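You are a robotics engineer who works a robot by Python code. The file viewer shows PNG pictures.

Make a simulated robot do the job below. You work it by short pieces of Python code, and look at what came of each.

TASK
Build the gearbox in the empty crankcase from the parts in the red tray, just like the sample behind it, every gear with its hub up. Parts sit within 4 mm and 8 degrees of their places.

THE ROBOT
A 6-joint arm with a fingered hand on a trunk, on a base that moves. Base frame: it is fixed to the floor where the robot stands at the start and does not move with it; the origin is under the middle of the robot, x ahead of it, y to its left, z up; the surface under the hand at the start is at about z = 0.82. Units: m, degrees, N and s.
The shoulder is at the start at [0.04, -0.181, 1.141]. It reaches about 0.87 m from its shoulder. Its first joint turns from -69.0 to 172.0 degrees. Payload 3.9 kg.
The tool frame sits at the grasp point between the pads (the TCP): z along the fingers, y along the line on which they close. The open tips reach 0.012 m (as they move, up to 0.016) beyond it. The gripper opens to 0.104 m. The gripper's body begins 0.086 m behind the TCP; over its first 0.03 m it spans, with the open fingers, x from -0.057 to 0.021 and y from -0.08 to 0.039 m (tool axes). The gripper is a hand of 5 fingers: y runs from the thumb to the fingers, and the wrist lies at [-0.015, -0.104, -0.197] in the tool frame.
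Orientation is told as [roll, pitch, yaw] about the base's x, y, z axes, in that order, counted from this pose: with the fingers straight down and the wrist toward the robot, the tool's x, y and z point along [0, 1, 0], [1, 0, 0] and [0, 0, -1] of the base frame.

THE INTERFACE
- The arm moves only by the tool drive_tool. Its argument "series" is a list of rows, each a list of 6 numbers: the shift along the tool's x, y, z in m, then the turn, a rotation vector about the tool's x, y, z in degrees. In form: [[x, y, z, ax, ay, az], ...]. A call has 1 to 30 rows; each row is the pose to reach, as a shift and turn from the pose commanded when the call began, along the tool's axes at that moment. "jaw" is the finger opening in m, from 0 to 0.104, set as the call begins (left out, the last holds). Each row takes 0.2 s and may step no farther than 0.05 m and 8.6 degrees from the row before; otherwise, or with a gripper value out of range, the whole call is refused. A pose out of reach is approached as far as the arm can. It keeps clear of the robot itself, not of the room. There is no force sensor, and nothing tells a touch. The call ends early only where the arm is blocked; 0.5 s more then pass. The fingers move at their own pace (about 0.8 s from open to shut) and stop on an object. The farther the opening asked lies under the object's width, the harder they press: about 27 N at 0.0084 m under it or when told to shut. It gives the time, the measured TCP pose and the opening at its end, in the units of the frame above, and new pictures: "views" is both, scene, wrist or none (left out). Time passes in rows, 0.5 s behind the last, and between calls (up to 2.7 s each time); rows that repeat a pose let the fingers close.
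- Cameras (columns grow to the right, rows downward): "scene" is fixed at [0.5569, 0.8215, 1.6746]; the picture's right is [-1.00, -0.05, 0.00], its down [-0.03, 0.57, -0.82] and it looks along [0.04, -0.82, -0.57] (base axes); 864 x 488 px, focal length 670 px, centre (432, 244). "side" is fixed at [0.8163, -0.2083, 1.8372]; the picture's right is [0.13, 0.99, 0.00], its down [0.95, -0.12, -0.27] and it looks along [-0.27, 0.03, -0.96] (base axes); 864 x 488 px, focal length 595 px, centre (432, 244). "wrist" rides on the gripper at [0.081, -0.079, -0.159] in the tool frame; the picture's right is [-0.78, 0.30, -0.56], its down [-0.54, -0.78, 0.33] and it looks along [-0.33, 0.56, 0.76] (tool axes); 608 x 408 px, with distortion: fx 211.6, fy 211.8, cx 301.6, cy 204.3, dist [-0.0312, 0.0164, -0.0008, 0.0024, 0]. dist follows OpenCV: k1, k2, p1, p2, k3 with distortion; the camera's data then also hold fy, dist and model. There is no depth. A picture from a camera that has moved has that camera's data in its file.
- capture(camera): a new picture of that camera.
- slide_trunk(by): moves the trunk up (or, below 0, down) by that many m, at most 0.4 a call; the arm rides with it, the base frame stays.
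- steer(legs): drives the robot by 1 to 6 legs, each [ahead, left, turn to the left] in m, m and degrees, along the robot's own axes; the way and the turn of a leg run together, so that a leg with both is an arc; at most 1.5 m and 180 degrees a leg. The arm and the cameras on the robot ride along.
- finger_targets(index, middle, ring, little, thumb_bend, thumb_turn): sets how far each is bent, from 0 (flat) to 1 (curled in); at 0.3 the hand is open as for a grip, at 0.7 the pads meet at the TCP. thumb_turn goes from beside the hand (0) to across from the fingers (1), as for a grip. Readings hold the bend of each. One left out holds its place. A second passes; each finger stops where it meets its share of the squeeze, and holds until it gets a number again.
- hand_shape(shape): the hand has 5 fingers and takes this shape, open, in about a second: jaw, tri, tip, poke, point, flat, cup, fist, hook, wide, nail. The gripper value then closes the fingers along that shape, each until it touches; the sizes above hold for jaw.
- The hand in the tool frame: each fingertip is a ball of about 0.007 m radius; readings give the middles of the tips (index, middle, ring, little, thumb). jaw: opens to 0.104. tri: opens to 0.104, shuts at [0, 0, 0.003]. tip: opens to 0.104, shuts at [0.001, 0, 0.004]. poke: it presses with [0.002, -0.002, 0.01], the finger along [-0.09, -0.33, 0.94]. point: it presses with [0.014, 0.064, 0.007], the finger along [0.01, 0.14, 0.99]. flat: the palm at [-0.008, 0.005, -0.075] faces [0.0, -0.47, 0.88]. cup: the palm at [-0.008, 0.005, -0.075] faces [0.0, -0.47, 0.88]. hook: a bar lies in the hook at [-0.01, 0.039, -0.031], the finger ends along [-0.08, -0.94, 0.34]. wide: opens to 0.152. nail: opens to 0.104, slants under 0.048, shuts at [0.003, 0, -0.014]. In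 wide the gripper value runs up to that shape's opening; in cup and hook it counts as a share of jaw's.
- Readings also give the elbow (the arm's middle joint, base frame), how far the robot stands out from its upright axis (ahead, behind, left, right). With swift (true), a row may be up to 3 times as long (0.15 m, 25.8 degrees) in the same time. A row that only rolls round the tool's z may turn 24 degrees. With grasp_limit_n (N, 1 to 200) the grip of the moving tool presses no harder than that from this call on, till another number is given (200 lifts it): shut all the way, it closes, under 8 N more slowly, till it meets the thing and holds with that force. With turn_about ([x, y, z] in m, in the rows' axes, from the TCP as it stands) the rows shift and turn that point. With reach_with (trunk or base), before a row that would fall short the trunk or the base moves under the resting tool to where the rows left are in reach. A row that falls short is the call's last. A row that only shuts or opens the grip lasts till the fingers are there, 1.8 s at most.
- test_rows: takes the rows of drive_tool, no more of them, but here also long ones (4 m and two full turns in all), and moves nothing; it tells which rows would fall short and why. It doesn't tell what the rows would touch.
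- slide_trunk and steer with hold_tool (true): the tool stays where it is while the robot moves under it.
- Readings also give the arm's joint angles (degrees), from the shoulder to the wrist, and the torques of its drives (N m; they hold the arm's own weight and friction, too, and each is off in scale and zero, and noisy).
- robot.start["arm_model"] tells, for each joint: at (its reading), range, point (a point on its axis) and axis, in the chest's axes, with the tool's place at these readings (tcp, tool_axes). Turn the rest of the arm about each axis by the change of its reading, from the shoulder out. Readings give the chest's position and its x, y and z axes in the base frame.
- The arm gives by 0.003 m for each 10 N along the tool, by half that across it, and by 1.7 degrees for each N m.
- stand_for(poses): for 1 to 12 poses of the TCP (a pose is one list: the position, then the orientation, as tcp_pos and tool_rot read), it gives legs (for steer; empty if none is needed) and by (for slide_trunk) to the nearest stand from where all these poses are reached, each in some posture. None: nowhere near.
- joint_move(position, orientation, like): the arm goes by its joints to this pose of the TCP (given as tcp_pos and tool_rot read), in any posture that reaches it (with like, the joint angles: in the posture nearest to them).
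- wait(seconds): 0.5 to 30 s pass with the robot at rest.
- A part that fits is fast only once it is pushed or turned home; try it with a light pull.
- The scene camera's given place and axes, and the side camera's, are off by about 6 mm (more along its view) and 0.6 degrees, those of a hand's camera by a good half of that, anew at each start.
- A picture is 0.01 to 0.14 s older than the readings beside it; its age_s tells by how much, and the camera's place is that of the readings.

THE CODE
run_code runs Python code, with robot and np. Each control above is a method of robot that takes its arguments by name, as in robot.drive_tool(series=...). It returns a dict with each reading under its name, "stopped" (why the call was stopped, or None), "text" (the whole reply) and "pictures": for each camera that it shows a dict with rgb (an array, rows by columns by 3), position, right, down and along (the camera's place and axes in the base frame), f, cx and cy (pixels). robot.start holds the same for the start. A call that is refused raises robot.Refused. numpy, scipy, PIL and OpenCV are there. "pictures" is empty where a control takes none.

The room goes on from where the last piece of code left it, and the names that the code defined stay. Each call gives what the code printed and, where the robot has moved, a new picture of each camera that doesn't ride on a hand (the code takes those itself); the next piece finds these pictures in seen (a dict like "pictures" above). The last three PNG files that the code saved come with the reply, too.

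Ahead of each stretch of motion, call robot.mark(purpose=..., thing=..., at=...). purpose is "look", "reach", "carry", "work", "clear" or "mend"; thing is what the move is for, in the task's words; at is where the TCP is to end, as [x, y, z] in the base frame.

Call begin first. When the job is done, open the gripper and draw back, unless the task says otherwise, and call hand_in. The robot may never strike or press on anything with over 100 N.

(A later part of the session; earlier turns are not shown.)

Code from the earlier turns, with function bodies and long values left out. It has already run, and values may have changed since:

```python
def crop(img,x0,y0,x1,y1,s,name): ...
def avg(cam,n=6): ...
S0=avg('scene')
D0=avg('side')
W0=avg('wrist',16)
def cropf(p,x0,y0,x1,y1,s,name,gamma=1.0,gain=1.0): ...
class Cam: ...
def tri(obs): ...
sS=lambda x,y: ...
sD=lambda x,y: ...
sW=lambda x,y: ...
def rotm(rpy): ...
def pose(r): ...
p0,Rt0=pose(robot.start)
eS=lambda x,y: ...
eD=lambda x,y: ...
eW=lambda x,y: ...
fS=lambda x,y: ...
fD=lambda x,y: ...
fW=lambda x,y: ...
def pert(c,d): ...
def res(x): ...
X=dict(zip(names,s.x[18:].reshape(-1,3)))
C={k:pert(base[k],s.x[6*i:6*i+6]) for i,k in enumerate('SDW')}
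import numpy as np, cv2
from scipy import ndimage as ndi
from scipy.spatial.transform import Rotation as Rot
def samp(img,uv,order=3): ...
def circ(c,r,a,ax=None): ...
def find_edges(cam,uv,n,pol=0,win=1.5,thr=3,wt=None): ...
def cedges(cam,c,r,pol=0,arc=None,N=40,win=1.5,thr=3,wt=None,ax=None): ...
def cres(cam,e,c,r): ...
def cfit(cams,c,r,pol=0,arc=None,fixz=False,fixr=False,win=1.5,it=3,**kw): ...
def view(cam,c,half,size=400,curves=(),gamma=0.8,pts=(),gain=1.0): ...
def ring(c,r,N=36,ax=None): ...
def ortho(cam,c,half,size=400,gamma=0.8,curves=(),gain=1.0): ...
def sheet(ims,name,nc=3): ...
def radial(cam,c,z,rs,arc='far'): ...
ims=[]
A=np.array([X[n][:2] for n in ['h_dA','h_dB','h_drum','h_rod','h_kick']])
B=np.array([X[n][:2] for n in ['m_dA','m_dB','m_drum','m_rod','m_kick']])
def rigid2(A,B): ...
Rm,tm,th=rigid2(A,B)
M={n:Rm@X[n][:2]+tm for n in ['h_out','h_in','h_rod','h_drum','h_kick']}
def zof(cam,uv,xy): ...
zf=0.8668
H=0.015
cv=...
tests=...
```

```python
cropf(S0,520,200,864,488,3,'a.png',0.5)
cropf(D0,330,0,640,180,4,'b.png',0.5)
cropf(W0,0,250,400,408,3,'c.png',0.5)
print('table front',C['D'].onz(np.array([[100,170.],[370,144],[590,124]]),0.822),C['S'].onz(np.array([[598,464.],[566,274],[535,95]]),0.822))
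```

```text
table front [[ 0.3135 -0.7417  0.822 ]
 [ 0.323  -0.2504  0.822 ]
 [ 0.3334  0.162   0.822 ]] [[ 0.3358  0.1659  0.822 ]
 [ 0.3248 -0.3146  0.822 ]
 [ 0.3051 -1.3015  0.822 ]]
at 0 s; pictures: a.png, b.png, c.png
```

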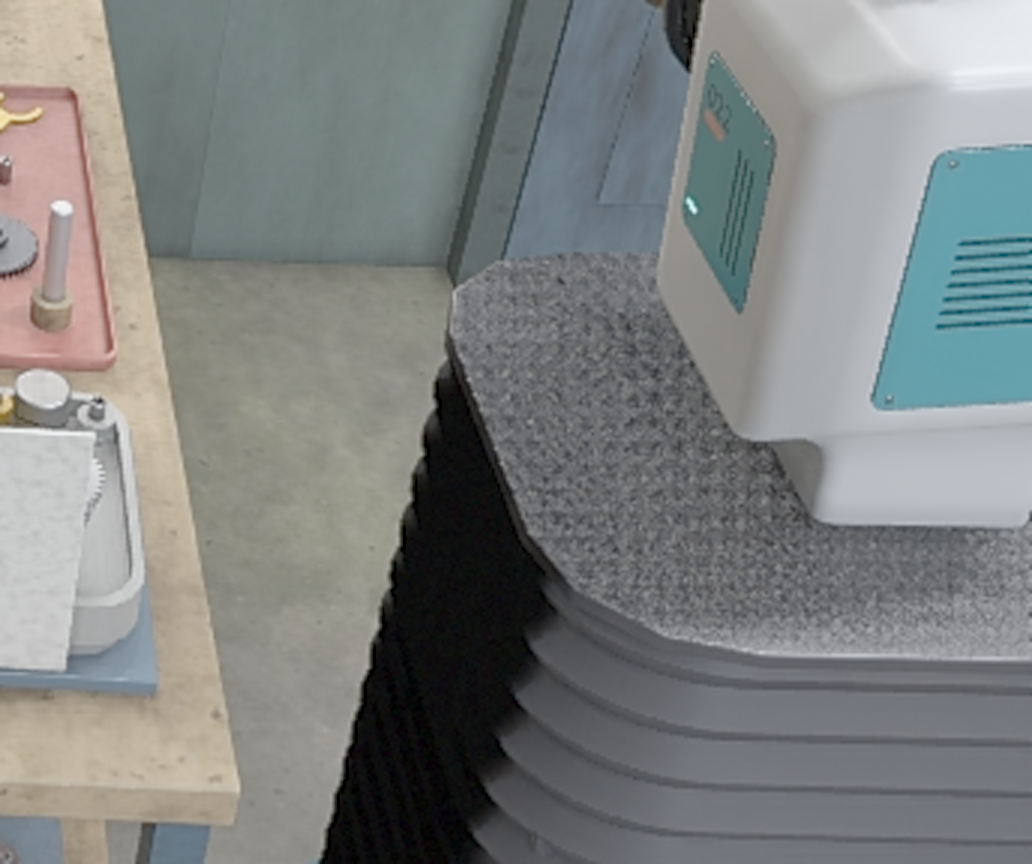

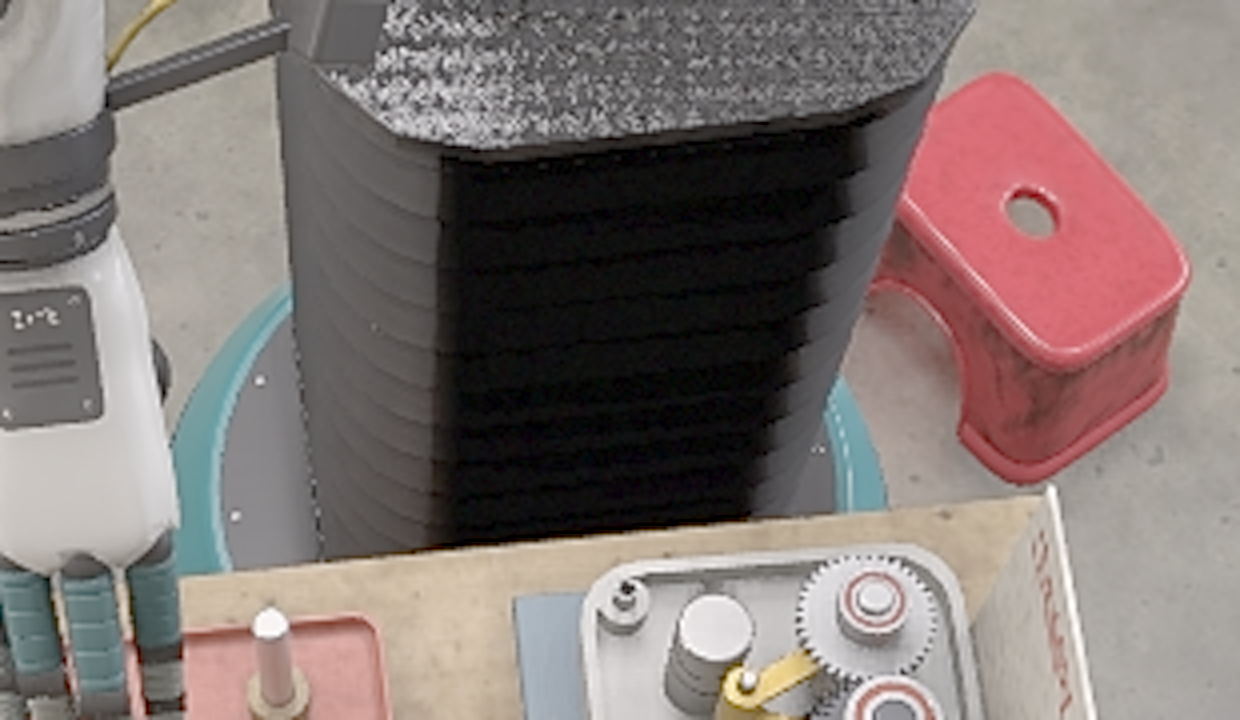

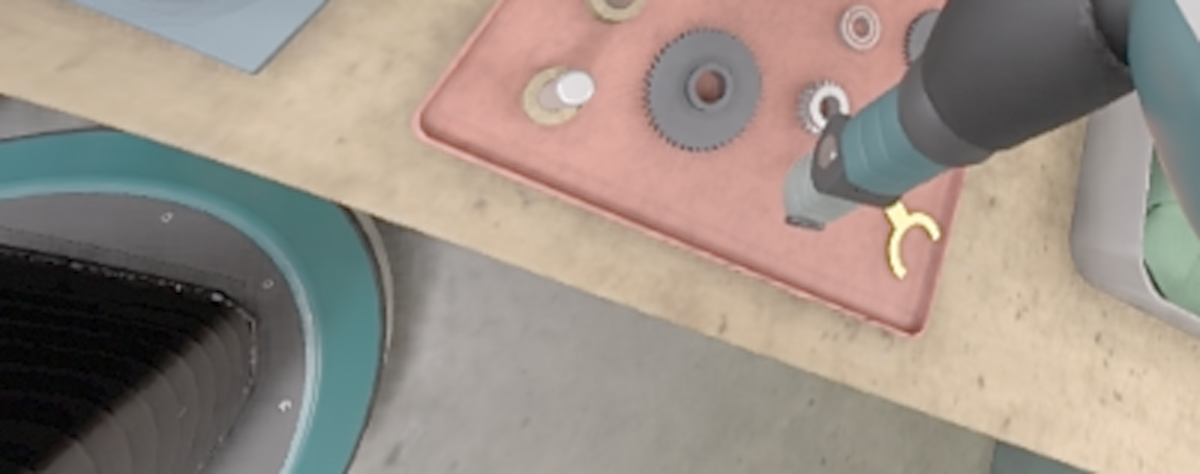

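```python
arm=r'''
AM=robot.start['arm_model']; JI=[0,1,3,4,5,6]
AQ=np.array(AM['at'])[JI]; AP=np.array(AM['point'])[JI]; AA=np.array(AM['axis'])[JI]; AA/=np.linalg.norm(AA,axis=1,keepdims=True); AR=np.array(AM['range'])[JI]
def rod(a,t):
    K=np.array([[0,-a[2],a[1]],[a[2],0,-a[0]],[-a[1],a[0],0]]); return np.eye(3)+np.sin(t)*K+(1-np.cos(t))*K@K
u_,_,vt_=np.linalg.svd(np.array(AM['tool_axes']).T); ATR=u_@vt_; ATP=np.array(AM['tcp'])
def fk(q):
    R=np.eye(3); t=np.zeros(3); P=[];A=[]
    for i in range(6):
        P.append(R@AP[i]+t); A.append(R@AA[i]); Ri=rod(AA[i],np.radians(q[i]-AQ[i])); t=R@(AP[i]-Ri@AP[i])+t; R=R@Ri
    return R@ATP+t,R@ATR,np.array(P),np.array(A)
def ik(p,R,chest,q0,it=40):
    cp,cR=chest; p=cR.T@(p-cp); R=cR.T@R; q=np.array(q0,float)
    for k in range(it):
        tp,tR,P,A=fk(q); e=np.r_[p-tp,0.2*Rot.from_matrix(R@tR.T).as_rotvec()]
        if np.linalg.norm(e)<2e-5: break
        J=np.vstack([np.cross(A,tp-P).T,0.2*A.T]); d=np.degrees(J.T@np.linalg.solve(J@J.T+1e-5*np.eye(6),e)); d*=min(1,15/np.abs(d).max()); q+=d
    return q,np.linalg.norm(e),P@cR.T+cp
def chest_of(r):
    u,_,vt=np.linalg.svd(np.array(r['chest axes']).T); return np.array(r['chest position'],float),u@vt
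def qof(r): return np.array(r['joint angles'])[JI]
def margin(q):
    lo=AR[:,0].copy(); lo[2]=24
    return np.minimum(q-lo,AR[:,1]-q)
'''
open('arm.py','w').write(arm); exec(arm)
ch0=chest_of(robot.start); q0=qof(robot.start)
print(ik(p0,Rt0,ch0,q0))
def chest_at(x,y,h,dz):
    Rz=Rot.from_euler('z',h,degrees=True).as_matrix(); return np.array([x,y,ch0[0][2]+dz]),Rz@ch0[1]
def track(p,yaw,ch,h):
    # follow from the start pose as it rides with the base
    Rz=Rot.from_euler('z',h,degrees=True).as_matrix(); ps=Rz@(p0-ch0[0])+ch[0]; q=q0.copy()
    for t in np.linspace(0,1,5)[1:]:
        q,e,P=ik(ps+(np.array(p)-ps)*t,rotm([0,0,h+(yaw-h)*t]),ch,q,15)
    return q,e,P
T={'in':([0.396,-0.203,0.91],[0,30,60]),'s1':([0.4526,-0.35,0.845],[-60,-30,0,30,60]),'hin':([0.791,0.0265,0.885],[0]),'hin_hi':([0.791,0.0265,1.0],[0]),'dowel':([0.828,-0.277,0.84],[-30,0]),'fork2':([0.817,-0.372,0.845],[-60,-30]),'forkB':([0.737,0,0.95],[80,110]),'d1':([0.673,-0.4245,0.845],[-30,0]),'fork1':([0.4335,-0.40,0.845],[-60,-30])}
for (x,y,h,dz) in [(0.0,-0.15,60,-0.05),(0.0,-0.2,75,0.0),(0.02,-0.15,45,-0.05),(0.0,-0.2,75,0.08)]:
    ch=chest_at(x,y,h,dz); print('stand',x,y,h,dz)
    for k,(p,ys) in T.items():
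        for yw in ys:
            q,e,P=track(p,yw,ch,h); print('  ',k,yw,np.round(q),round(e,4),'elbow',np.round(P[2],2),'OK' if e<1e-3 and margin(q).min()>0 else '')
```

```text
(array([  6.0199, 144.3471, 140.4947,  82.9426, -27.7515,  74.4971]), np.float64(6.190191071598088e-08), array([[ 0.0407, -0.1109,  1.1399],
       [ 0.0406, -0.1806,  1.1399],
       [ 0.0728, -0.3735,  1.4086],
       [ 0.1571, -0.3409,  1.3625],
       [ 0.3347, -0.2649,  1.2679],
       [ 0.3677, -0.2647,  1.2239]]))
stand 0.0 -0.15 60 -0.05
   in 0 [  11.   34.  179.    2. -167.   60.] 0.0439 elbow [ 0.36 -0.23  0.81] 
   in 30 [  28.   87.  176.   79. -110.   85.] 0.1712 elbow [ 0.48 -0.3   1.01] 
   in 60 [ 30.  95. 167.  86. -85.  58.] 0.2055 elbow [ 0.48 -0.32  1.06] 
   s1 -60 [ -20.   41.  165.  -15. -161.   95.] 0.1524 elbow [ 0.33 -0.4   0.87] 
   s1 -30 [ -22.   37.  173.  -12. -152.   75.] 0.1695 elbow [ 0.28 -0.36  0.82] 
   s1 0 [   8.   29.  174.   -1. -163.   36.] 0.2243 elbow [ 0.33 -0.22  0.8 ] 
   s1 30 [  26.   73.  172.   80. -120.   72.] 0.3364 elbow [ 0.48 -0.34  1.08] 
   s1 60 [ 26.  95. 166.  85. -84.  52.] 0.3661 elbow [ 0.48 -0.32  1.05] 
   hin 0 [-38. 132.  84.  84. -38.  93.] 0.0 elbow [ 0.48 -0.18  1.23] OK
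   hin_hi 0 [-27. 136.  80.  99. -47.  76.] 0.0 elbow [ 0.45 -0.19  1.27] OK
   dowel -30 [  2.  94. 128.  75. -93.  95.] 0.3876 elbow [ 0.47 -0.34  1.03] 
   dowel 0 [ 11.  92. 133.  77. -86.  68.] 0.4478 elbow [ 0.48 -0.33  1.02] 
   fork2 -60 [  17.   81.  137.   77. -122.  107.] 0.4867 elbow [ 0.47 -0.35  1.12] 
   fork2 -30 [  10.   89.  128.   81. -117.  104.] 0.4114 elbow [ 0.47 -0.32  1.01] 
   forkB 80 [-22. 124.  69. 161. -48. -53.] 0.0 elbow [ 0.47 -0.24  1.24] OK
   forkB 110 [-50. 134.  31. 194. -84. -93.] 0.0 elbow [ 0.48 -0.15  1.19] 
   d1 -30 [  22.   81.  155.   81. -122.   94.] 0.4836 elbow [ 0.47 -0.35  1.12] 
   d1 0 [  24.   79.  154.   80. -117.   76.] 0.4831 elbow [ 0.47 -0.35  1.11] 
   fork1 -60 [ -22.   45.  173.   -7. -160.   94.] 0.2144 elbow [ 0.33 -0.37  0.85] 
   fork1 -30 [ -44.   34.  179.  -13. -136.   85.] 0.2024 elbow [ 0.22 -0.42  0.84] 
stand 0.0 -0.2 75 0.0
   in 0 [ -29.   21.  178.  -17. -138.   70.] 0.0804 elbow [ 0.3  -0.43  0.92] 
   in 30 [ -27.   24.  184.   -6. -132.   47.] 0.1059 elbow [ 0.26 -0.3   0.83] 
   in 60 [  24.   69.  177.   76. -118.   68.] 0.2308 elbow [ 0.51 -0.26  1.11] 
   s1 -60 [ -47.   29.  170.  -13. -149.  117.] 0.1703 elbow [ 0.32 -0.46  0.98] 
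   s1 -30 [ -60.   16.  174.  -16. -117.   89.] 0.2201 elbow [ 0.27 -0.51  1.04] 
   s1 0 [-94.  25. 174. -26. -73.  84.] 0.2367 elbow [ 0.18 -0.54  1.1 ] 
   s1 30 [ -50.   26.  182.  -16. -113.   36.] 0.2424 elbow [ 0.26 -0.41  0.89] 
   s1 60 [ -13.   14.  187.    1. -145.    5.] 0.2787 elbow [ 0.24 -0.22  0.81] 
   hin 0 [ 23.  64.  78.  28. -83.  63.] 0.0 elbow [ 0.49 -0.22  1.01] OK
   hin_hi 0 [ -6. 104.  84.  68. -68.  80.] 0.0 elbow [ 0.5  -0.25  1.21] OK
   dowel -30 [   1.   93.  142.   82. -111.  114.] 0.4929 elbow [ 0.5  -0.26  1.08] 
   dowel 0 [  19.   73.  146.   76. -120.   77.] 0.5559 elbow [ 0.51 -0.26  1.13] 
   fork2 -60 [   8.   92.  151.   84. -122.  119.] 0.5768 elbow [ 0.5  -0.25  1.07] 
   fork2 -30 [  20.   78.  153.   81. -125.   95.] 0.6123 elbow [ 0.51 -0.27  1.16] 
   forkB 80 [ 23.  79. 101.  81. -75.   4.] 0.176 elbow [ 0.51 -0.27  1.16] 
   forkB 110 [ 34.  79.  58. 100. -92. -62.] 0.0006 elbow [ 0.51 -0.24  1.1 ] OK
   d1 -30 [  15.   87.  167.   80. -120.  103.] 0.5596 elbow [ 0.5  -0.24  1.05] 
   d1 0 [  22.   77.  166.   80. -125.   86.] 0.5559 elbow [ 0.51 -0.27  1.15] 
   fork1 -60 [ -80.   33.  176.   -4. -118.  138.] 0.2141 elbow [ 0.23 -0.52  1.03] 
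   fork1 -30 [-96.   8. 171. -22. -70.  98.] 0.242 elbow [ 0.22 -0.53  1.22] 
stand 0.02 -0.15 45 -0.05
   in 0 [   9.   42.  177.   27. -150.   80.] 0.0 elbow [ 0.36 -0.38  0.85] 
   in 30 [  32.    9.  171.    1. -167.    9.] 0.0576 elbow [ 0.33 -0.19  0.8 ] 
   in 60 [ 22.  92. 165.  82. -78.  50.] 0.1249 elbow [ 0.44 -0.44  1.03] 
   s1 -60 [  -9.   42.  158.   -0. -158.  100.] 0.0779 elbow [ 0.29 -0.41  0.83] 
   s1 -30 [ -11.   32.  164.  -17. -145.   60.] 0.0985 elbow [ 0.28 -0.45  0.84] 
   s1 0 [   8.   20.  165.  -10. -154.   23.] 0.1602 elbow [ 0.29 -0.33  0.79] 
   s1 30 [  11.   64.  169.   64. -122.   62.] 0.2284 elbow [ 0.42 -0.46  1.02] 
   s1 60 [ 21.  90. 160.  84. -82.  43.] 0.2755 elbow [ 0.44 -0.44  1.02] 
   hin 0 [-51. 161.  76. 109. -27.  86.] 0.0 elbow [ 0.45 -0.13  1.23] 
   hin_hi 0 [-41. 164.  70. 130. -38.  64.] 0.0 elbow [ 0.42 -0.13  1.28] 
   dowel -30 [-39. 121.  82.  75. -45. 103.] 0.0 elbow [ 0.47 -0.35  1.19] OK
   dowel 0 [ 28.  61.  79.  37. -75.  35.] 0.0 elbow [ 0.44 -0.39  0.95] OK
   fork2 -60 [-40. 118.  74.  86. -60. 113.] 0.0 elbow [ 0.47 -0.36  1.18] OK
   fork2 -30 [ 15.  71.  79.  37. -80.  66.] 0.0 elbow [ 0.43 -0.44  0.99] OK
   forkB 80 [-43. 151.  56. 198. -52. -69.] 0.0 elbow [ 0.46 -0.19  1.25] 
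   forkB 110 [-66. 154.  15. 209. -91. -90.] 0.0 elbow [ 0.48 -0.15  1.15] 
   d1 -30 [   2.   91.  139.   72. -103.   99.] 0.2948 elbow [ 0.42 -0.45  1.01] 
   d1 0 [ 12.  92. 145.  78. -85.  68.] 0.3822 elbow [ 0.43 -0.45  1.03] 
   fork1 -60 [ -15.   38.  161.  -17. -155.   86.] 0.1048 elbow [ 0.28 -0.46  0.86] 
   fork1 -30 [ -16.   38.  171.   -3. -150.   71.] 0.1417 elbow [ 0.26 -0.41  0.81] 
stand 0.0 -0.2 75 0.08
   in 0 [ -59.   24.  165.  -21. -100.   89.] 0.0719 elbow [ 0.31 -0.5   1.12] 
   in 30 [-78.  30. 170. -17. -65.  67.] 0.1602 elbow [ 0.2  -0.52  1.11] 
   in 60 [-67.   9. 176.  -6. -77.  15.] 0.1611 elbow [ 0.24 -0.53  1.14] 
   s1 -60 [ -71.   37.  154.   -7. -119.  152.] 0.1137 elbow [ 0.37 -0.48  1.17] 
   s1 -30 [-78.  35. 157. -21. -96. 122.] 0.1597 elbow [ 0.37 -0.48  1.2 ] 
   s1 0 [-87.  17. 160. -30. -62.  85.] 0.2275 elbow [ 0.28 -0.53  1.24] 
   s1 30 [-97.  13. 166. -18. -39.  46.] 0.2851 elbow [ 0.22 -0.53  1.28] 
   s1 60 [-95.  10. 167. -25. -48.  25.] 0.2332 elbow [ 0.1  -0.53  1.22] 
   hin 0 [-48. 112.  79.  64. -36. 109.] 0.0 elbow [ 0.51 -0.17  1.27] OK
   hin_hi 0 [ 26.  66.  79.  30. -87.  61.] 0.0 elbow [ 0.49 -0.22  1.1 ] OK
   dowel -30 [ -24.   76.  116.   51. -117.  118.] 0.3168 elbow [ 0.51 -0.27  1.21] 
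   dowel 0 [   9.   68.  147.   69. -119.   75.] 0.574 elbow [ 0.51 -0.27  1.17] 
   fork2 -60 [   0.   54.  146.   41. -151.   98.] 0.5474 elbow [ 0.48 -0.28  1.1 ] 
   fork2 -30 [  10.   74.  154.   77. -125.   98.] 0.6222 elbow [ 0.51 -0.27  1.21] 
   forkB 80 [ -4.  94. 103.  91. -46.   4.] 0.1958 elbow [ 0.51 -0.26  1.17] 
   forkB 110 [ 25.  76.  56. 102. -84. -68.] 0.0 elbow [ 0.51 -0.24  1.15] OK
   d1 -30 [   2.   26.  162.   -6. -160.   37.] 0.5054 elbow [ 0.35 -0.25  0.93] 
   d1 0 [  13.   20.  161.   -2. -162.   18.] 0.5256 elbow [ 0.33 -0.19  0.92] 
   fork1 -60 [ -85.   29.  145.  -20. -100.  163.] 0.1387 elbow [ 0.34 -0.5   1.2 ] 
   fork1 -30 [-93.  24. 158. -29. -68. 119.] 0.2282 elbow [ 0.32 -0.51  1.26]
at 0 s; pictures: none, as the robot has not moved
```

```python
arm2=r'''
KK=[np.array([[0,-a[2],a[1]],[a[2],0,-a[0]],[-a[1],a[0],0]]) for a in AA]; KK2=[k@k for k in KK]
def fkb(Q):
    n=len(Q); R=np.tile(np.eye(3),(n,1,1)); t=np.zeros((n,3)); P=[];A=[]
    for i in range(6):
        P.append(R@AP[i]+t); A.append(R@AA[i]); th=np.radians(Q[:,i]-AQ[i])[:,None,None]
        Ri=np.eye(3)+np.sin(th)*KK[i]+(1-np.cos(th))*KK2[i]
        t=np.einsum('nij,nj->ni',R,AP[i]-Ri@AP[i])+t; R=R@Ri
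    return R@ATP+t,R@ATR,np.stack(P,1),np.stack(A,1)
def ikb(p,R,Q,it=25,lim=None):
    Q=Q.copy()
    for k in range(it):
        tp,tR,P,A=fkb(Q); e=np.concatenate([p-tp,0.2*Rot.from_matrix(R@tR.transpose(0,2,1)).as_rotvec()],1)
        J=np.concatenate([np.cross(A,tp[:,None]-P),0.2*A],2).transpose(0,2,1)
        d=np.degrees(np.einsum('nji,nj->ni',J,np.linalg.solve(J@J.transpose(0,2,1)+1e-5*np.eye(6),e[...,None])[...,0]))
        d*=np.minimum(1,20/np.abs(d).max(1))[:,None]; Q+=d
        if lim is not None: Q=np.clip(Q,lim[:,0],lim[:,1])
    sv=np.linalg.svd(J,compute_uv=False)[:,-1]
    return Q,np.linalg.norm(e,axis=1),P,sv
'''
open('arm2.py','w').write(arm2); exec(arm2)
# reach map in the robot's frame: tool point (x,y), height under the chest, yaw
import time; t0=time.time()
gx=np.arange(0.15,0.86,0.025); gy=np.arange(-0.85,0.21,0.025)
GX,GY=np.meshgrid(gx,gy,indexing='ij')
limU=AR.copy(); limU[1,0]=92; limU[2,0]=15
limD=AR.copy(); limD[1,1]=88; limD[2,0]=15
def rmap(zrel,yaw,br):
    p=(np.c_[GX.ravel(),GY.ravel(),np.full(GX.size,zrel)])@ch0[1]; R=np.tile(ch0[1].T@rotm([0,0,yaw]),(len(p),1,1))
    seed={'U':[-20,130,95,85,-45,80],'D':[20,40,90,20,-70,30]}[br]
    Q,e,P,sv=ikb(p,R,np.tile(np.array(seed,float),(len(p),1)),25,limU if br=='U' else limD)
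    return (e<1e-3).reshape(GX.shape),Q,P,sv
import matplotlib; matplotlib.use('Agg'); import matplotlib.pyplot as plt
fig,ax=plt.subplots(3,4,figsize=(15,9))
for i,zr in enumerate([-0.1,-0.25,-0.4]):
    for j,yw in enumerate([-70,-40,-10,30]):
        u=rmap(zr,yw,'U')[0]; d=rmap(zr,yw,'D')[0]
        ax[i,j].imshow(np.dstack([u,d,0*u]).astype(float),origin='lower',extent=[gy[0]-.0125,gy[-1]+.0125,gx[0]-.0125,gx[-1]+.0125]); ax[i,j].invert_xaxis(); ax[i,j].set_title(f'z{zr} yaw{yw} red=up green=down'); ax[i,j].grid(alpha=.4)
plt.tight_layout(); plt.savefig('a.png',dpi=90); print(time.time()-t0)
```

```text
Traceback (most recent call last):
  File "code13", line 34, in <module>
    import matplotlib; matplotlib.use('Agg'); import matplotlib.pyplot as plt
    ^^^^^^^^^^^^^^^^^
ModuleNotFoundError: No module named 'matplotlib'
at 0 s; pictures: none, as the robot has not moved
```

```python
ims=[]
for i,zr in enumerate([-0.1,-0.25,-0.4]):
    for j,yw in enumerate([-70,-40,-10,30]):
        u=rmap(zr,yw,'U')[0]; d=rmap(zr,yw,'D')[0]
        a=(np.dstack([u,d,0*u])*200).astype(np.uint8)[::-1,::-1]; a=cv2.resize(a,None,fx=9,fy=9,interpolation=cv2.INTER_NEAREST)
        for x in np.arange(0.2,0.86,0.1):
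            r=int((gx[-1]+.0125-x)/0.025*9); a[r,:,2]=255; cv2.putText(a,f'{x:.1f}',(2,r),0,0.35,(255,255,255))
        for y in np.arange(-0.8,0.2,0.1):
            c=int((gy[-1]+.0125-y)/0.025*9); a[:,c,2]=255; cv2.putText(a,f'{y:.1f}',(c-12,a.shape[0]-3),0,0.35,(255,255,255))
        cv2.putText(a,f'z{zr} yaw{yw}',(200,14),0,0.5,(255,255,255)); a[:,-1]=255; a[-1]=255
        ims.append(a)
sheet(ims,'a.png',4); print(time.time()-t0)
```

```text
17.38078737258911
at 0 s; pictures: a.png
```

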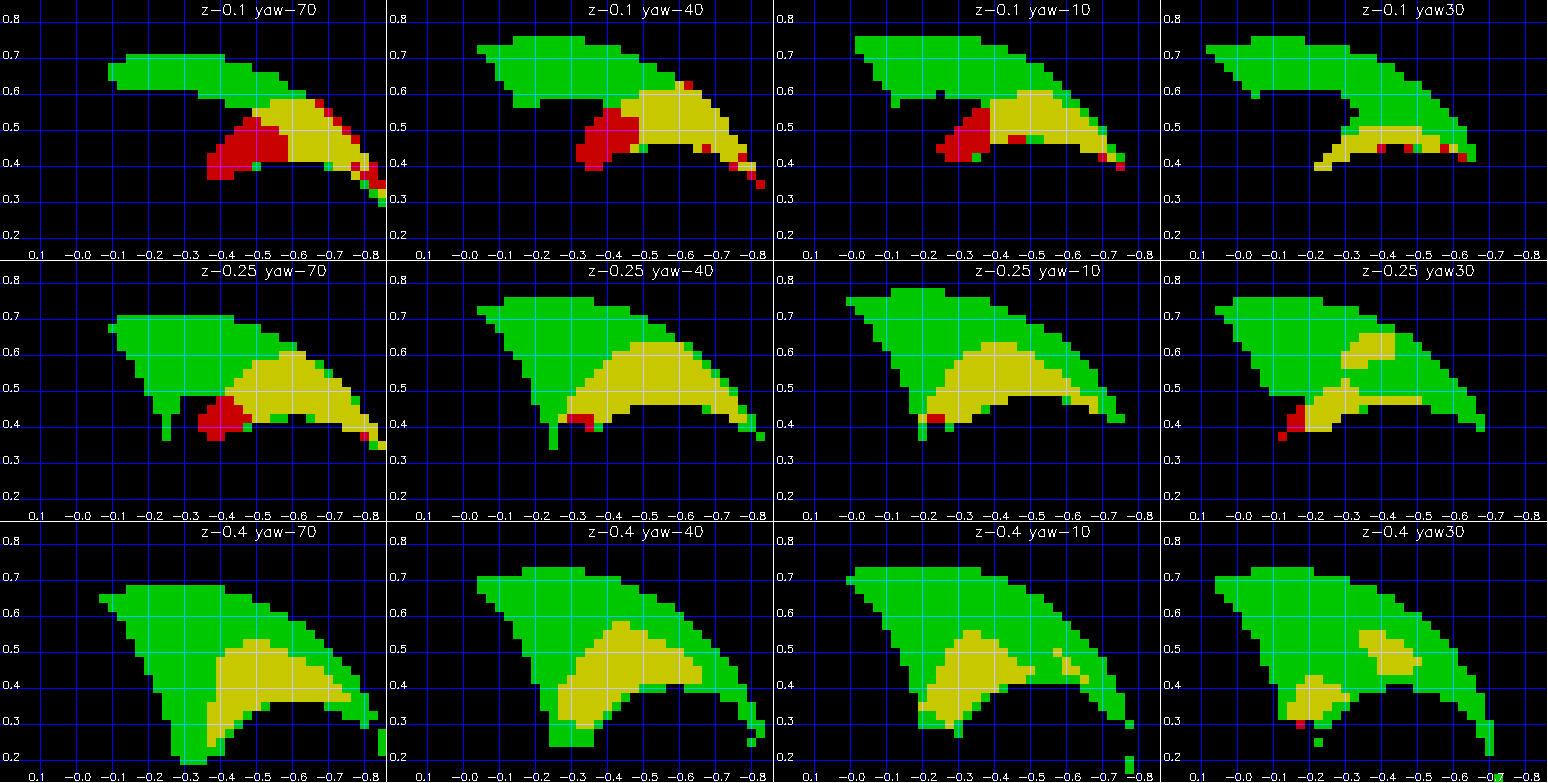

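```python
X['dw2']=np.array([0.8283,-0.277,0.8445]); X['dw1']=np.array([0.4164,-0.3558,0.8440]); X['fk2']=np.array([0.8169,-0.372,0.8415]); X['fk1']=np.array([0.4335,-0.3999,0.8415])
limS=np.array([[-61,165],[-18,84],[36,140],[-158,158],[-110,110],[-165,165.]])
picks=['in_top','out_top','rod_top','drum_top','kick_top','d1','d2','d3','d4','s1','s2','s3','s4','gold','bS','bL','fk1','fk2','dw1','dw2']
yaws=[-45,-20,0,20,45]
PP=[];
for n in picks:
    for yw in yaws:
        PP.append((n,X[n]+[0,0,0.0],yw))
case=[('c',np.array([*X[h][:2],z]),0) for h in ['h_in','h_out','h_kick'] for z in (0.887,1.02)]+[('c',np.array([*X[h][:2],z]),0) for h in ['h_dB','h_drum'] for z in (0.9,)]
PP+=case
PW=np.array([p for _,p,_ in PP]); RW=np.array([rotm([0,0,y]) for _,_,y in PP])
def evalstand(x,y,h,dz,PW=PW,RW=RW,lim=limS):
    cp,cR=chest_at(x,y,h,dz)
    Q,e,P,sv=ikb((PW-cp)@cR,cR.T@RW,np.tile(np.array([20,40,90,20,-70,30.]),(len(PW),1)),16,lim)
    return e<1e-3,Q,P@cR.T+cp,sv
t0=time.time(); out=[]
for y in (-0.2,-0.15,-0.1,-0.05,0.0):
  for h in (15,25,35,45):
    for dz in (0,0.05,0.1,0.15):
        ok,Q,P,sv=evalstand(0.03,y,h,dz); nc=len(case)
        pk=ok[:-nc].reshape(len(picks),-1)
        out.append((ok[-nc:].sum(),pk.any(1).sum(),pk.sum(),y,h,dz,[picks[i] for i in range(len(picks)) if not pk[i].any()],np.round(Q[-nc:,2].min()),np.round(P[-nc:,2,2].min(),2)))
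out.sort(key=lambda o:(-o[0],-o[1],-o[2]))
for o in out[:22]: print(o)
print(time.time()-t0)
```

```text
(np.int64(8), np.int64(18), np.int64(55), -0.1, 35, 0.15, ['d3', 'fk1'], np.float64(42.0), np.float64(1.03))
(np.int64(8), np.int64(16), np.int64(50), -0.15, 35, 0.1, ['in_top', 'd3', 'fk1', 'dw1'], np.float64(37.0), np.float64(1.02))
(np.int64(8), np.int64(15), np.int64(39), -0.15, 45, 0.15, ['out_top', 'd1', 'd3', 'bS', 'fk1'], np.float64(46.0), np.float64(1.03))
(np.int64(8), np.int64(14), np.int64(48), -0.1, 25, 0.05, ['in_top', 'out_top', 'd3', 's1', 'fk1', 'dw1'], np.float64(39.0), np.float64(0.99))
(np.int64(8), np.int64(13), np.int64(48), -0.05, 25, 0.1, ['in_top', 'out_top', 'd3', 's1', 'bS', 'fk1', 'dw1'], np.float64(45.0), np.float64(1.0))
(np.int64(8), np.int64(13), np.int64(45), 0.0, 25, 0.15, ['in_top', 'd3', 's1', 'fk1', 'fk2', 'dw1', 'dw2'], np.float64(46.0), np.float64(1.02))
(np.int64(8), np.int64(13), np.int64(37), -0.2, 45, 0.1, ['in_top', 'd1', 'd3', 's1', 'bS', 'fk1', 'dw1'], np.float64(40.0), np.float64(1.01))
(np.int64(8), np.int64(13), np.int64(36), -0.05, 35, 0.15, ['in_top', 'out_top', 'd3', 's1', 'bS', 'fk1', 'dw1'], np.float64(53.0), np.float64(1.02))
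(np.int64(8), np.int64(12), np.int64(46), 0.0, 15, 0.05, ['in_top', 'out_top', 'd3', 's1', 'fk1', 'fk2', 'dw1', 'dw2'], np.float64(43.0), np.float64(0.98))
(np.int64(8), np.int64(12), np.int64(36), -0.1, 35, 0.1, ['in_top', 'out_top', 'd1', 'd3', 's1', 'bS', 'fk1', 'dw1'], np.float64(51.0), np.float64(0.99))
(np.int64(8), np.int64(11), np.int64(38), -0.1, 25, 0, ['in_top', 'out_top', 'rod_top', 'd2', 'd3', 's1', 'bS', 'fk1', 'dw1'], np.float64(42.0), np.float64(0.96))
(np.int64(8), np.int64(11), np.int64(37), -0.05, 25, 0.05, ['in_top', 'out_top', 'rod_top', 'd2', 'd3', 's1', 'bS', 'fk1', 'dw1'], np.float64(51.0), np.float64(0.97))
(np.int64(8), np.int64(11), np.int64(34), -0.05, 25, 0, ['in_top', 'out_top', 'rod_top', 'd2', 'd3', 's1', 'bS', 'fk1', 'dw1'], np.float64(53.0), np.float64(0.94))
(np.int64(8), np.int64(10), np.int64(36), 0.0, 25, 0.1, ['in_top', 'out_top', 'd2', 'd3', 's1', 'bS', 'fk1', 'fk2', 'dw1', 'dw2'], np.float64(54.0), np.float64(0.98))
(np.int64(8), np.int64(10), np.int64(27), 0.0, 25, 0.05, ['in_top', 'out_top', 'rod_top', 'd2', 'd3', 's1', 's4', 'bS', 'fk1', 'dw1'], np.float64(59.0), np.float64(0.95))
(np.int64(8), np.int64(9), np.int64(34), -0.15, 35, 0.05, ['in_top', 'out_top', 'rod_top', 'd1', 'd2', 'd3', 's1', 's4', 'bS', 'fk1', 'dw1'], np.float64(44.0), np.float64(0.98))
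(np.int64(8), np.int64(9), np.int64(26), -0.1, 45, 0.15, ['in_top', 'out_top', 'rod_top', 'd1', 'd3', 's1', 's2', 's4', 'bS', 'fk1', 'dw1'], np.float64(58.0), np.float64(1.01))
(np.int64(8), np.int64(9), np.int64(25), -0.15, 45, 0.1, ['in_top', 'out_top', 'rod_top', 'd1', 'd3', 's1', 's2', 's4', 'bS', 'fk1', 'dw1'], np.float64(54.0), np.float64(0.99))
(np.int64(8), np.int64(9), np.int64(25), 0.0, 35, 0.15, ['in_top', 'out_top', 'rod_top', 'd2', 'd3', 's1', 's4', 'bS', 'fk1', 'fk2', 'dw1'], np.float64(61.0), np.float64(1.0))
(np.int64(8), np.int64(8), np.int64(26), -0.15, 35, 0, ['in_top', 'out_top', 'rod_top', 'drum_top', 'd1', 'd2', 'd3', 's1', 's4', 'bS', 'fk1', 'dw1'], np.float64(47.0), np.float64(0.95))
(np.int64(8), np.int64(8), np.int64(26), -0.1, 35, 0.05, ['in_top', 'out_top', 'rod_top', 'd1', 'd2', 'd3', 's1', 's2', 's4', 'bS', 'fk1', 'dw1'], np.float64(56.0), np.float64(0.96))
(np.int64(8), np.int64(8), np.int64(26), 0.0, 25, 0, ['in_top', 'out_top', 'rod_top', 'drum_top', 'd2', 'd3', 's1', 's2', 's4', 'bS', 'fk1', 'dw1'], np.float64(61.0), np.float64(0.92))
2.0328991413116455
at 0 s; pictures: none, as the robot has not moved
```

```python
yaws=[-90,-70,-45,-20,0,20,45,70,90]
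PP=[(n,X[n],yw) for n in picks for yw in yaws]
case=[('c',np.array([*X[h][:2],z]),5) for h in ['h_in','h_out','h_kick'] for z in (0.887,1.02)]+[('c',np.array([*X[h][:2],z]),0) for h in ['h_dB','h_drum'] for z in (0.9,)]
PP+=case
PW=np.array([p for _,p,_ in PP]); RW=np.array([rotm([0,0,y]) for _,_,y in PP])
t0=time.time(); out=[]
for x in (0.0,0.03):
 for y in (-0.2,-0.175,-0.15,-0.125,-0.1,-0.075):
  for h in (25,30,35,40,45):
    for dz in (0.12,0.15,0.175,0.2):
        ok,Q,P,sv=evalstand(x,y,h,dz,PW,RW); nc=len(case)
        pk=ok[:-nc].reshape(len(picks),-1)
        out.append((int(ok[-nc:].sum()),int(pk.any(1).sum()),int(pk.sum()),x,y,h,dz,[picks[i] for i in range(len(picks)) if not pk[i].any()],round(Q[-nc:,2].min()),round(float(P[-nc:,2,2].min()),2)))
out.sort(key=lambda o:(-o[0],-o[1],-o[2]))
for o in out[:22]: print(o)
print(time.time()-t0)
o=out[0]; ok,Q,P,sv=evalstand(*o[3:7],PW,RW); pk=ok[:-nc].reshape(len(picks),-1)
for i,n in enumerate(picks): print(n,[y for y,k in zip(yaws,pk[i]) if k])
print(np.round(Q[-nc:]),sv[-nc:])
```

```text
(8, 20, 95, 0.03, -0.15, 45, 0.2, [], 36, 1.07)
(8, 20, 91, 0.03, -0.1, 35, 0.175, [], 39, 1.05)
(8, 20, 82, 0.03, -0.125, 40, 0.175, [], 41, 1.05)
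(8, 19, 90, 0.03, -0.1, 40, 0.2, ['fk2'], 41, 1.07)
(8, 19, 88, 0.03, -0.125, 35, 0.15, ['in_top'], 37, 1.04)
(8, 19, 83, 0.03, -0.125, 45, 0.2, ['d3'], 44, 1.06)
(8, 19, 83, 0.03, -0.075, 30, 0.15, ['fk2'], 41, 1.04)
(8, 19, 78, 0.03, -0.1, 35, 0.15, ['fk1'], 44, 1.03)
(8, 19, 75, 0.03, -0.15, 40, 0.15, ['in_top'], 40, 1.04)
(8, 18, 100, 0.03, -0.075, 35, 0.2, ['fk2', 'dw2'], 38, 1.07)
(8, 18, 84, 0.03, -0.075, 35, 0.175, ['fk1', 'fk2'], 45, 1.05)
(8, 18, 80, 0.03, -0.15, 35, 0.12, ['in_top', 'd3'], 36, 1.03)
(8, 18, 80, 0.03, -0.1, 40, 0.175, ['d3', 'fk1'], 48, 1.04)
(8, 18, 75, 0.03, -0.1, 45, 0.2, ['d3', 'fk1'], 50, 1.06)
(8, 18, 74, 0.03, -0.15, 45, 0.175, ['d3', 'fk1'], 43, 1.05)
(8, 18, 71, 0.03, -0.125, 40, 0.15, ['d3', 'fk1'], 47, 1.03)
(8, 18, 67, 0.03, -0.125, 45, 0.175, ['d3', 'fk1'], 50, 1.04)
(8, 17, 84, 0.03, -0.075, 25, 0.12, ['in_top', 'fk1', 'fk2'], 37, 1.03)
(8, 17, 79, 0.03, -0.1, 30, 0.12, ['in_top', 'fk1', 'dw1'], 41, 1.02)
(8, 17, 79, 0.03, -0.075, 40, 0.2, ['fk1', 'fk2', 'dw2'], 47, 1.06)
(8, 17, 68, 0.03, -0.175, 40, 0.12, ['in_top', 'd3', 'fk1'], 38, 1.03)
(8, 17, 68, 0.03, -0.125, 35, 0.12, ['in_top', 'd3', 'fk1'], 44, 1.02)
6.944655895233154
in_top [-45, -20]
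out_top [-45, -20, 0, 20]
rod_top [-45, -20, 0, 20]
drum_top [-45, -20, 0, 20]
kick_top [-70, -45, -20, 0, 20, 45, 70, 90]
d1 [-90, -70, -45, -20, 0, 45]
d2 [-70, -45, -20, 0, 20]
d3 [-90, -70]
d4 [-45, -20, 0, 20, 45]
s1 [-70, -45, -20]
s2 [-90, -70, -45, -20, 0, 20, 45, 90]
s3 [-90, -70, -45, -20, 0, 20, 45, 70, 90]
s4 [-70, -45, -20, 0, 20]
gold [-90, -70, -45, -20, 0, 20, 45, 70, 90]
bS [-90, -70, -45, -20]
bL [-70, -45, -20, 0, 20, 45]
fk1 [-90, -70, -45]
fk2 [-20, 0]
dw1 [-70, -45, -20]
dw2 [-20, 0, 20]
[[ 51.  12.  36. -14. -51.  40.]
 [ 53.  14.  60. -10. -75.  32.]
 [ 43.  17.  51.  -7. -56.  36.]
 [ 46.  20.  70.  -3. -79.  31.]
 [ 35.  23.  61.   1. -59.  34.]
 [ 39.  29.  79.   6. -81.  32.]
 [ 38.   3.  63. -24. -69.  48.]
 [ 38.   8.  63. -18. -67.  45.]] [0.0514 0.0845 0.0752 0.0927 0.0885 0.0901 0.0934 0.0932]
at 0 s; pictures: none, as the robot has not moved
```

```python
limH=np.array([[-64,168],[-21,87],[30,143],[-162,162],[-113,113],[-170,170.]])
def zrange(n,st,yaws=(-75,-60,-45,-30,-15,0,15,30),lim=limH,p=None):
    p=X[n] if p is None else np.array(p); dzs=np.arange(0,0.2,0.01); o=[]
    PW=np.array([p+[0,0,d] for y in yaws for d in dzs]); RW=np.array([rotm([0,0,y]) for y in yaws for d in dzs])
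    ok=evalstand(*st,PW,RW,lim)[0].reshape(len(yaws),-1)
    return {y:(int(np.argmin(np.r_[k,False]))-1) for y,k in zip(yaws,ok) if k[0]}
for st in [(0.035,-0.11,37,0.18),(0.035,-0.14,42,0.195),(0.035,-0.10,33,0.17)]:
    print(st)
    for n in ['in_top','out_top','d1','d2','d3','s1','bS','fk1','fk2','dw1','dw2']: print('  ',n,zrange(n,st))
    print('   hin',zrange('',st,(-30,-15,0,15,30,45,60),p=[0.791,0.0265,0.885]))
    print('   rod',zrange('',st,(30,45,60,75,90,105,120,135),p=[0.737,0.0,0.905]))
```

```text
(0.035, -0.11, 37, 0.18)
   in_top {-60: 6, -45: 7, -30: 3, -15: 0, 30: 0}
   out_top {-60: 1, -45: 5, -30: 8, -15: 4, 0: 2, 15: 1}
   d1 {-75: 13, -60: 8, -45: 5, -30: 3, -15: 2, 0: 1, 15: 2, 30: 0}
   d2 {-75: 2, -60: 7, -45: 10, -30: 9, -15: 5, 0: 4, 15: 1}
   d3 {-75: 1}
   s1 {-75: 6, -60: 5, -45: 3, -30: 1}
   bS {-75: 7, -60: 5, -45: 3, -30: 1}
   fk1 {-75: 1, -60: 0}
   fk2 {-30: 19, -15: 19, 0: 19, 15: 19}
   dw1 {-75: 5, -60: 4, -45: 1}
   dw2 {-30: 19, -15: 19, 0: 19, 15: 19}
   hin {0: 19, 15: 19, 30: 19, 45: 19}
   rod {30: 19, 45: 19, 60: 19, 75: 19, 90: 19}
(0.035, -0.14, 42, 0.195)
   in_top {-60: 6, -45: 9, -30: 5, -15: 2, 0: 1, 15: 0}
   out_top {-60: 0, -45: 5, -30: 9, -15: 5, 0: 3, 15: 3}
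   d1 {-75: 10, -60: 6, -45: 4, -30: 2, -15: 1, 0: 1, 15: 0, 30: 1}
   d2 {-75: 2, -60: 7, -45: 12, -30: 10, -15: 7, 0: 4, 15: 3, 30: 0}
   d3 {-75: 1, -60: 0}
   s1 {-75: 7, -60: 6, -45: 5, -30: 1, -15: 1}
   bS {-75: 7, -60: 6, -45: 4, -30: 2, -15: 1}
   fk1 {-75: 2, -60: 2, -45: 1}
   fk2 {-45: 19, -30: 19, -15: 19, 0: 18, 15: 18}
   dw1 {-75: 7, -60: 7, -45: 5, -30: 1, -15: 0}
   dw2 {-30: 19, -15: 19, 0: 19, 15: 19, 30: 19}
   hin {0: 19, 15: 19, 30: 19, 45: 19}
   rod {30: 19, 45: 19, 60: 19, 75: 19, 90: 19}
(0.035, -0.1, 33, 0.17)
   in_top {-75: 0, -60: 8, -45: 7, -30: 3, -15: 0}
   out_top {-60: 2, -45: 6, -30: 8, -15: 4, 0: 1, 15: 1}
   d1 {-75: 19, -60: 13, -45: 8, -30: 5, -15: 3, 0: 2, 15: 3, 30: 2}
   d2 {-75: 2, -60: 7, -45: 11, -30: 8, -15: 5, 0: 2, 15: 1}
   d3 {-75: 2, -60: 0}
   s1 {-75: 4, -60: 5, -45: 3, -30: 0}
   bS {-75: 9, -60: 6, -45: 4, -30: 2, -15: 0}
   fk1 {-75: 1, -60: 0}
   fk2 {-30: 19, -15: 19, 0: 19}
   dw1 {-75: 6, -60: 5, -45: 3, -30: 1}
   dw2 {-30: 19, -15: 19, 0: 19, 15: 19}
   hin {0: 19, 15: 19, 30: 19, 45: 19}
   rod {30: 19, 45: 19, 60: 19, 75: 19, 90: 19}
at 0 s; pictures: none, as the robot has not moved
```

```python
limC=np.array([[-58,165],[-15,76],[45,139],[-155,155],[-108,108],[-160,160.]])
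def headings(p,x,y,dz,yaws,up=0.08,lim=limC):
    o={}
    for yw in yaws:
        PW=np.array([np.array(p)+[0,0,d] for d in (0,up/2,up)]); RW=np.array([rotm([0,0,yw])]*3)
        hs=[h for h in range(-30,65,5) if evalstand(x,y,h,dz,PW,RW,lim)[0].all()]
        if hs: o[yw]=(hs[0],hs[-1]) if len(hs)==(hs[-1]-hs[0])//5+1 else hs
    return o
for st in [(0.03,-0.03,0.15),(0.03,-0.08,0.17)]:
    print(st)
    for n in picks: print('  ',n,headings(X[n],*st,(-40,-15,10),0.06))
    print('   hin',headings([0.791,0.0265,0.885],*st,(-15,0,15,30),0.14))
```

```text
(0.03, -0.03, 0.15)
   in_top {}
   out_top {-40: (15, 15), -15: (10, 10), 10: (0, 5)}
   rod_top {-40: (10, 20), -15: (5, 25), 10: (0, 20)}
   drum_top {-40: [5, 10, 15, 20, 25, 35], -15: (5, 25), 10: (-5, 25)}
   kick_top {-40: (5, 35), -15: (0, 30), 10: (-5, 25)}
   d1 {-40: (0, 25), -15: (-5, 25), 10: (0, 20)}
   d2 {-40: (0, 25), -15: (-5, 15), 10: (-15, 10)}
   d3 {-40: (-25, 15), -15: (-30, 10), 10: (-30, 5)}
   d4 {-40: (25, 45), -15: (15, 40), 10: (15, 40)}
   s1 {-40: (-15, 15), -15: (-20, 10), 10: (-25, 5)}
   s2 {-40: (-15, 30), -15: (-15, 25), 10: (-20, 20)}
   s3 {-40: (0, 35), -15: (-5, 30), 10: (-5, 30)}
   s4 {-40: (-5, 25), -15: (-10, 20), 10: (-15, 15)}
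   gold {-40: (-5, 35), -15: (-10, 30), 10: (-15, 25)}
   bS {-40: (-15, 20), -15: (-20, 15), 10: (-25, 10)}
   bL {-40: (25, 45), -15: (20, 40), 10: (20, 35)}
   fk1 {-40: (-20, 5), -15: (-25, 0), 10: (-30, 0)}
   fk2 {}
   dw1 {-40: (-15, 10), -15: (-20, 5), 10: (-30, 0)}
   dw2 {-40: (45, 50), -15: (40, 45), 10: (45, 45)}
   hin {-15: (35, 60), 0: (30, 55), 15: (30, 55), 30: (30, 55)}
(0.03, -0.08, 0.17)
   in_top {}
   out_top {-40: (25, 25), -15: (20, 20), 10: (10, 10)}
   rod_top {-40: (20, 25), -15: (15, 30), 10: (5, 25)}
   drum_top {-40: (15, 30), -15: (10, 35), 10: (5, 30)}
   kick_top {-40: (10, 45), -15: (5, 40), 10: (0, 35)}
   d1 {-40: (0, 30), -15: (-5, 25), 10: (-5, 25)}
   d2 {-40: (10, 35), -15: (5, 25), 10: (-5, 20)}
   d3 {-40: (-15, 20), -15: (-20, 15), 10: (-30, 10)}
   d4 {-40: (30, 50), -15: (20, 45), 10: (20, 45)}
   s1 {-40: (-5, 25), -15: (-10, 15), 10: (-20, 10)}
   s2 {-40: (-5, 35), -15: (-10, 30), 10: (-15, 25)}
   s3 {-40: (5, 40), -15: (0, 35), 10: (-5, 35)}
   s4 {-40: (0, 35), -15: (-5, 30), 10: (-10, 25)}
   gold {-40: (0, 40), -15: (-5, 35), 10: (-10, 30)}
   bS {-40: (-5, 25), -15: (-10, 20), 10: (-20, 15)}
   bL {-40: (30, 45), -15: (20, 45), 10: (20, 40)}
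   fk1 {-40: (-15, 15), -15: (-20, 10), 10: (-25, 5)}
   fk2 {-40: (50, 50), -15: (45, 45)}
   dw1 {-40: (-5, 20), -15: (-10, 15), 10: (-20, 5)}
   dw2 {-40: (50, 55), -15: (40, 50), 10: (40, 50)}
   hin {-15: (45, 60), 0: (40, 60), 15: (35, 60), 30: (35, 60)}
at 0 s; pictures: none, as the robot has not moved
```

```python
for dz in (0.13,0.15,0.18):
    print(dz,headings(X['in_top'],0,0,dz,(-40,-30,-15,0,10),0.06), zrange('in_top',(0,0,0,dz),(-45,-30,-15,0,15,30)))
dz=0.15; ch=chest_at(0,0,0,dz)
qs,e,_=ik(p0,Rt0,ch,q0); print('held',qs,e)
for nm,qa in (('held',qs),('ride',q0)):
  for tgt,yw in (([0.43,-0.21,0.99],-15),([0.46,-0.21,1.02],-15),([0.52,-0.2,1.05],-10)):
    ok,Q,P,sv=evalstand(0,0,0,dz,np.array([tgt]),np.array([rotm([0,0,yw])]),limH); print(nm,tgt,ok,np.round(Q[0]),'elbow',P[0,2])
    Qs=qa+(Q[0]-qa)*np.linspace(0,1,9)[:,None]; tp,tR,PP_,_=fkb(Qs); print(np.round(tp@ch[1].T+ch[0],2).T)
```

```text
0.13 {-40: (10, 10)} {-15: 11, 0: 8, 15: 7, 30: 8}
0.15 {-40: (10, 15), -30: (10, 10), -15: (5, 5), 0: (0, 0), 10: (-5, -5)} {-15: 13, 0: 10, 15: 9, 30: 10}
0.18 {-40: (10, 15), -30: (10, 15), -15: (5, 5), 0: (0, 0), 10: (-5, 0)} {-15: 16, 0: 13, 15: 12, 30: 13}
held [-21.3722 123.2669 140.4202  32.9927 -40.76    99.8414] 8.792008957431474e-06
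held [0.43, -0.21, 0.99] [ True] [  16.  -15.  130.  -23. -101.    0.] elbow [ 0.1222 -0.0934  0.9796]
[[ 0.44  0.46  0.47  0.48  0.47  0.46  0.45  0.44  0.43]
 [-0.25 -0.29 -0.33 -0.36 -0.38 -0.37 -0.35 -0.29 -0.21]
 [ 1.07  1.09  1.1   1.1   1.08  1.05  1.02  1.    0.99]]
held [0.46, -0.21, 1.02] [ True] [  24.  -13.  126.  -22. -106.    1.] elbow [ 0.1665 -0.1021  0.9927]
[[ 0.44  0.47  0.48  0.49  0.48  0.48  0.47  0.47  0.46]
 [-0.25 -0.29 -0.34 -0.38 -0.4  -0.39 -0.36 -0.3  -0.21]
 [ 1.07  1.1   1.12  1.12  1.1   1.07  1.04  1.02  1.02]]
held [0.52, -0.2, 1.05] [ True] [  35.  -11.  115.  -17. -107.    1.] elbow [ 0.2218 -0.1164  1.0195]
[[ 0.44  0.48  0.5   0.5   0.5   0.5   0.51  0.52  0.52]
 [-0.25 -0.3  -0.36 -0.41 -0.43 -0.42 -0.38 -0.3  -0.2 ]
 [ 1.07  1.11  1.14  1.14  1.12  1.09  1.06  1.04  1.05]]
ride [0.43, -0.21, 0.99] [ True] [  16.  -15.  130.  -23. -101.    0.] elbow [ 0.1222 -0.0934  0.9796]
[[ 0.44  0.46  0.48  0.5   0.51  0.51  0.49  0.47  0.43]
 [-0.24 -0.27 -0.29 -0.32 -0.34 -0.35 -0.33 -0.28 -0.21]
 [ 1.22  1.22  1.21  1.2   1.17  1.12  1.07  1.02  0.99]]
ride [0.46, -0.21, 1.02] [ True] [  24.  -13.  126.  -22. -106.    1.] elbow [ 0.1665 -0.1021  0.9927]
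[[ 0.44  0.46  0.48  0.5   0.52  0.52  0.51  0.49  0.46]
 [-0.24 -0.27 -0.31 -0.34 -0.36 -0.37 -0.35 -0.29 -0.21]
 [ 1.22  1.23  1.23  1.22  1.19  1.15  1.1   1.05  1.02]]
ride [0.52, -0.2, 1.05] [ True] [  35.  -11.  115.  -17. -107.    1.] elbow [ 0.2218 -0.1164  1.0195]
[[ 0.44  0.47  0.49  0.52  0.53  0.54  0.55  0.54  0.52]
 [-0.24 -0.28 -0.32 -0.37 -0.4  -0.4  -0.37 -0.3  -0.2 ]
 [ 1.22  1.24  1.26  1.25  1.22  1.17  1.12  1.07  1.05]]
at 0 s; pictures: none, as the robot has not moved
```

```python
LOG=[]
def brief(r):
    print('t',r['t'],'tcp',r['tcp_pos'],r['tool_rot'],'w',r['grip_width'],'stop',r['stopped'],'q',np.array(r['joint angles'])[JI].tolist(),'base',r['robot x, y, heading'],'chest z',r['chest position'][2])
def keep(r,tips=False):
    global R_
    R_=r; LOG.append({k:v for k,v in r.items() if k!='pictures'}); brief(r)
    if tips: print('bend',r['bend'],'tips',r['fingertips'])
    return r
robot.mark(purpose='reach',thing='bright input shaft',at=[0.396,-0.203,0.902])
keep(robot.hand_shape(shape='tri'),True)
r=keep(robot.slide_trunk(by=0.16,hold_tool=True)); print(r['text'])
```

```text
t 0.9 tcp [0.4384, -0.2499, 1.0709] [0.1, 0.1, 0.0] w 0.1019 stop None q [6.2, 145.8, 140.7, 83.5, -26.8, 74.9] base [0.0014, 0.0055, -0.2] chest z 1.1434
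bend [0.31, 0.3, 0.93, 0.92, 0.3, 0.97] tips [[0.0086, 0.058, 0.0038], [-0.0087, 0.0594, 0.0048], [-0.0254, -0.0069, -0.052], [-0.0372, -0.008, -0.0554], [-0.0003, -0.0588, 0.0021]]
t 4.0 tcp [0.4377, -0.2494, 1.0706] [0.1, 0.1, 0.0] w 0.1019 stop None q [-33.9, 132.6, 134.1, 25.4, -33.7, 112.6] base [0.0014, 0.0055, -0.2] chest z 1.3077
t: 4.0
tcp_pos: [0.4377, -0.2494, 1.0706]
tool_rot: [0.1, 0.1, 0.0]
grip_width: 0.1019
shape: tri
bend: [0.31, 0.3, 0.95, 0.96, 0.3, 0.97]
fingertips: [[0.0086, 0.058, 0.0038], [-0.0087, 0.0594, 0.0048], [-0.0245, -0.007, -0.0543], [-0.0363, -0.0077, -0.0615], [0.0, -0.0598, 0.0011]]
joint angles: [-33.9, 132.6, 0.0, 134.1, 25.4, -33.7, 112.6]
joint torques: [13.0, 6.22, -0.6, -1.74, -0.59, -0.22, 0.0]
elbow: [0.1636, -0.4251, 1.477]
trunk travel left (down, up): [-0.41, 0.047]
robot x, y, heading: [0.0014, 0.0055, -0.2]
stands out: [0.514, 0.284, 0.284, 0.509]
chest position: [-0.027, -0.0046, 1.3077]
chest axes: [[1.0, 0.0, -0.0074], [0.0, 1.0, 0.0031], [0.0074, -0.0031, 1.0]]
at 4 s; pictures: scene, side
```

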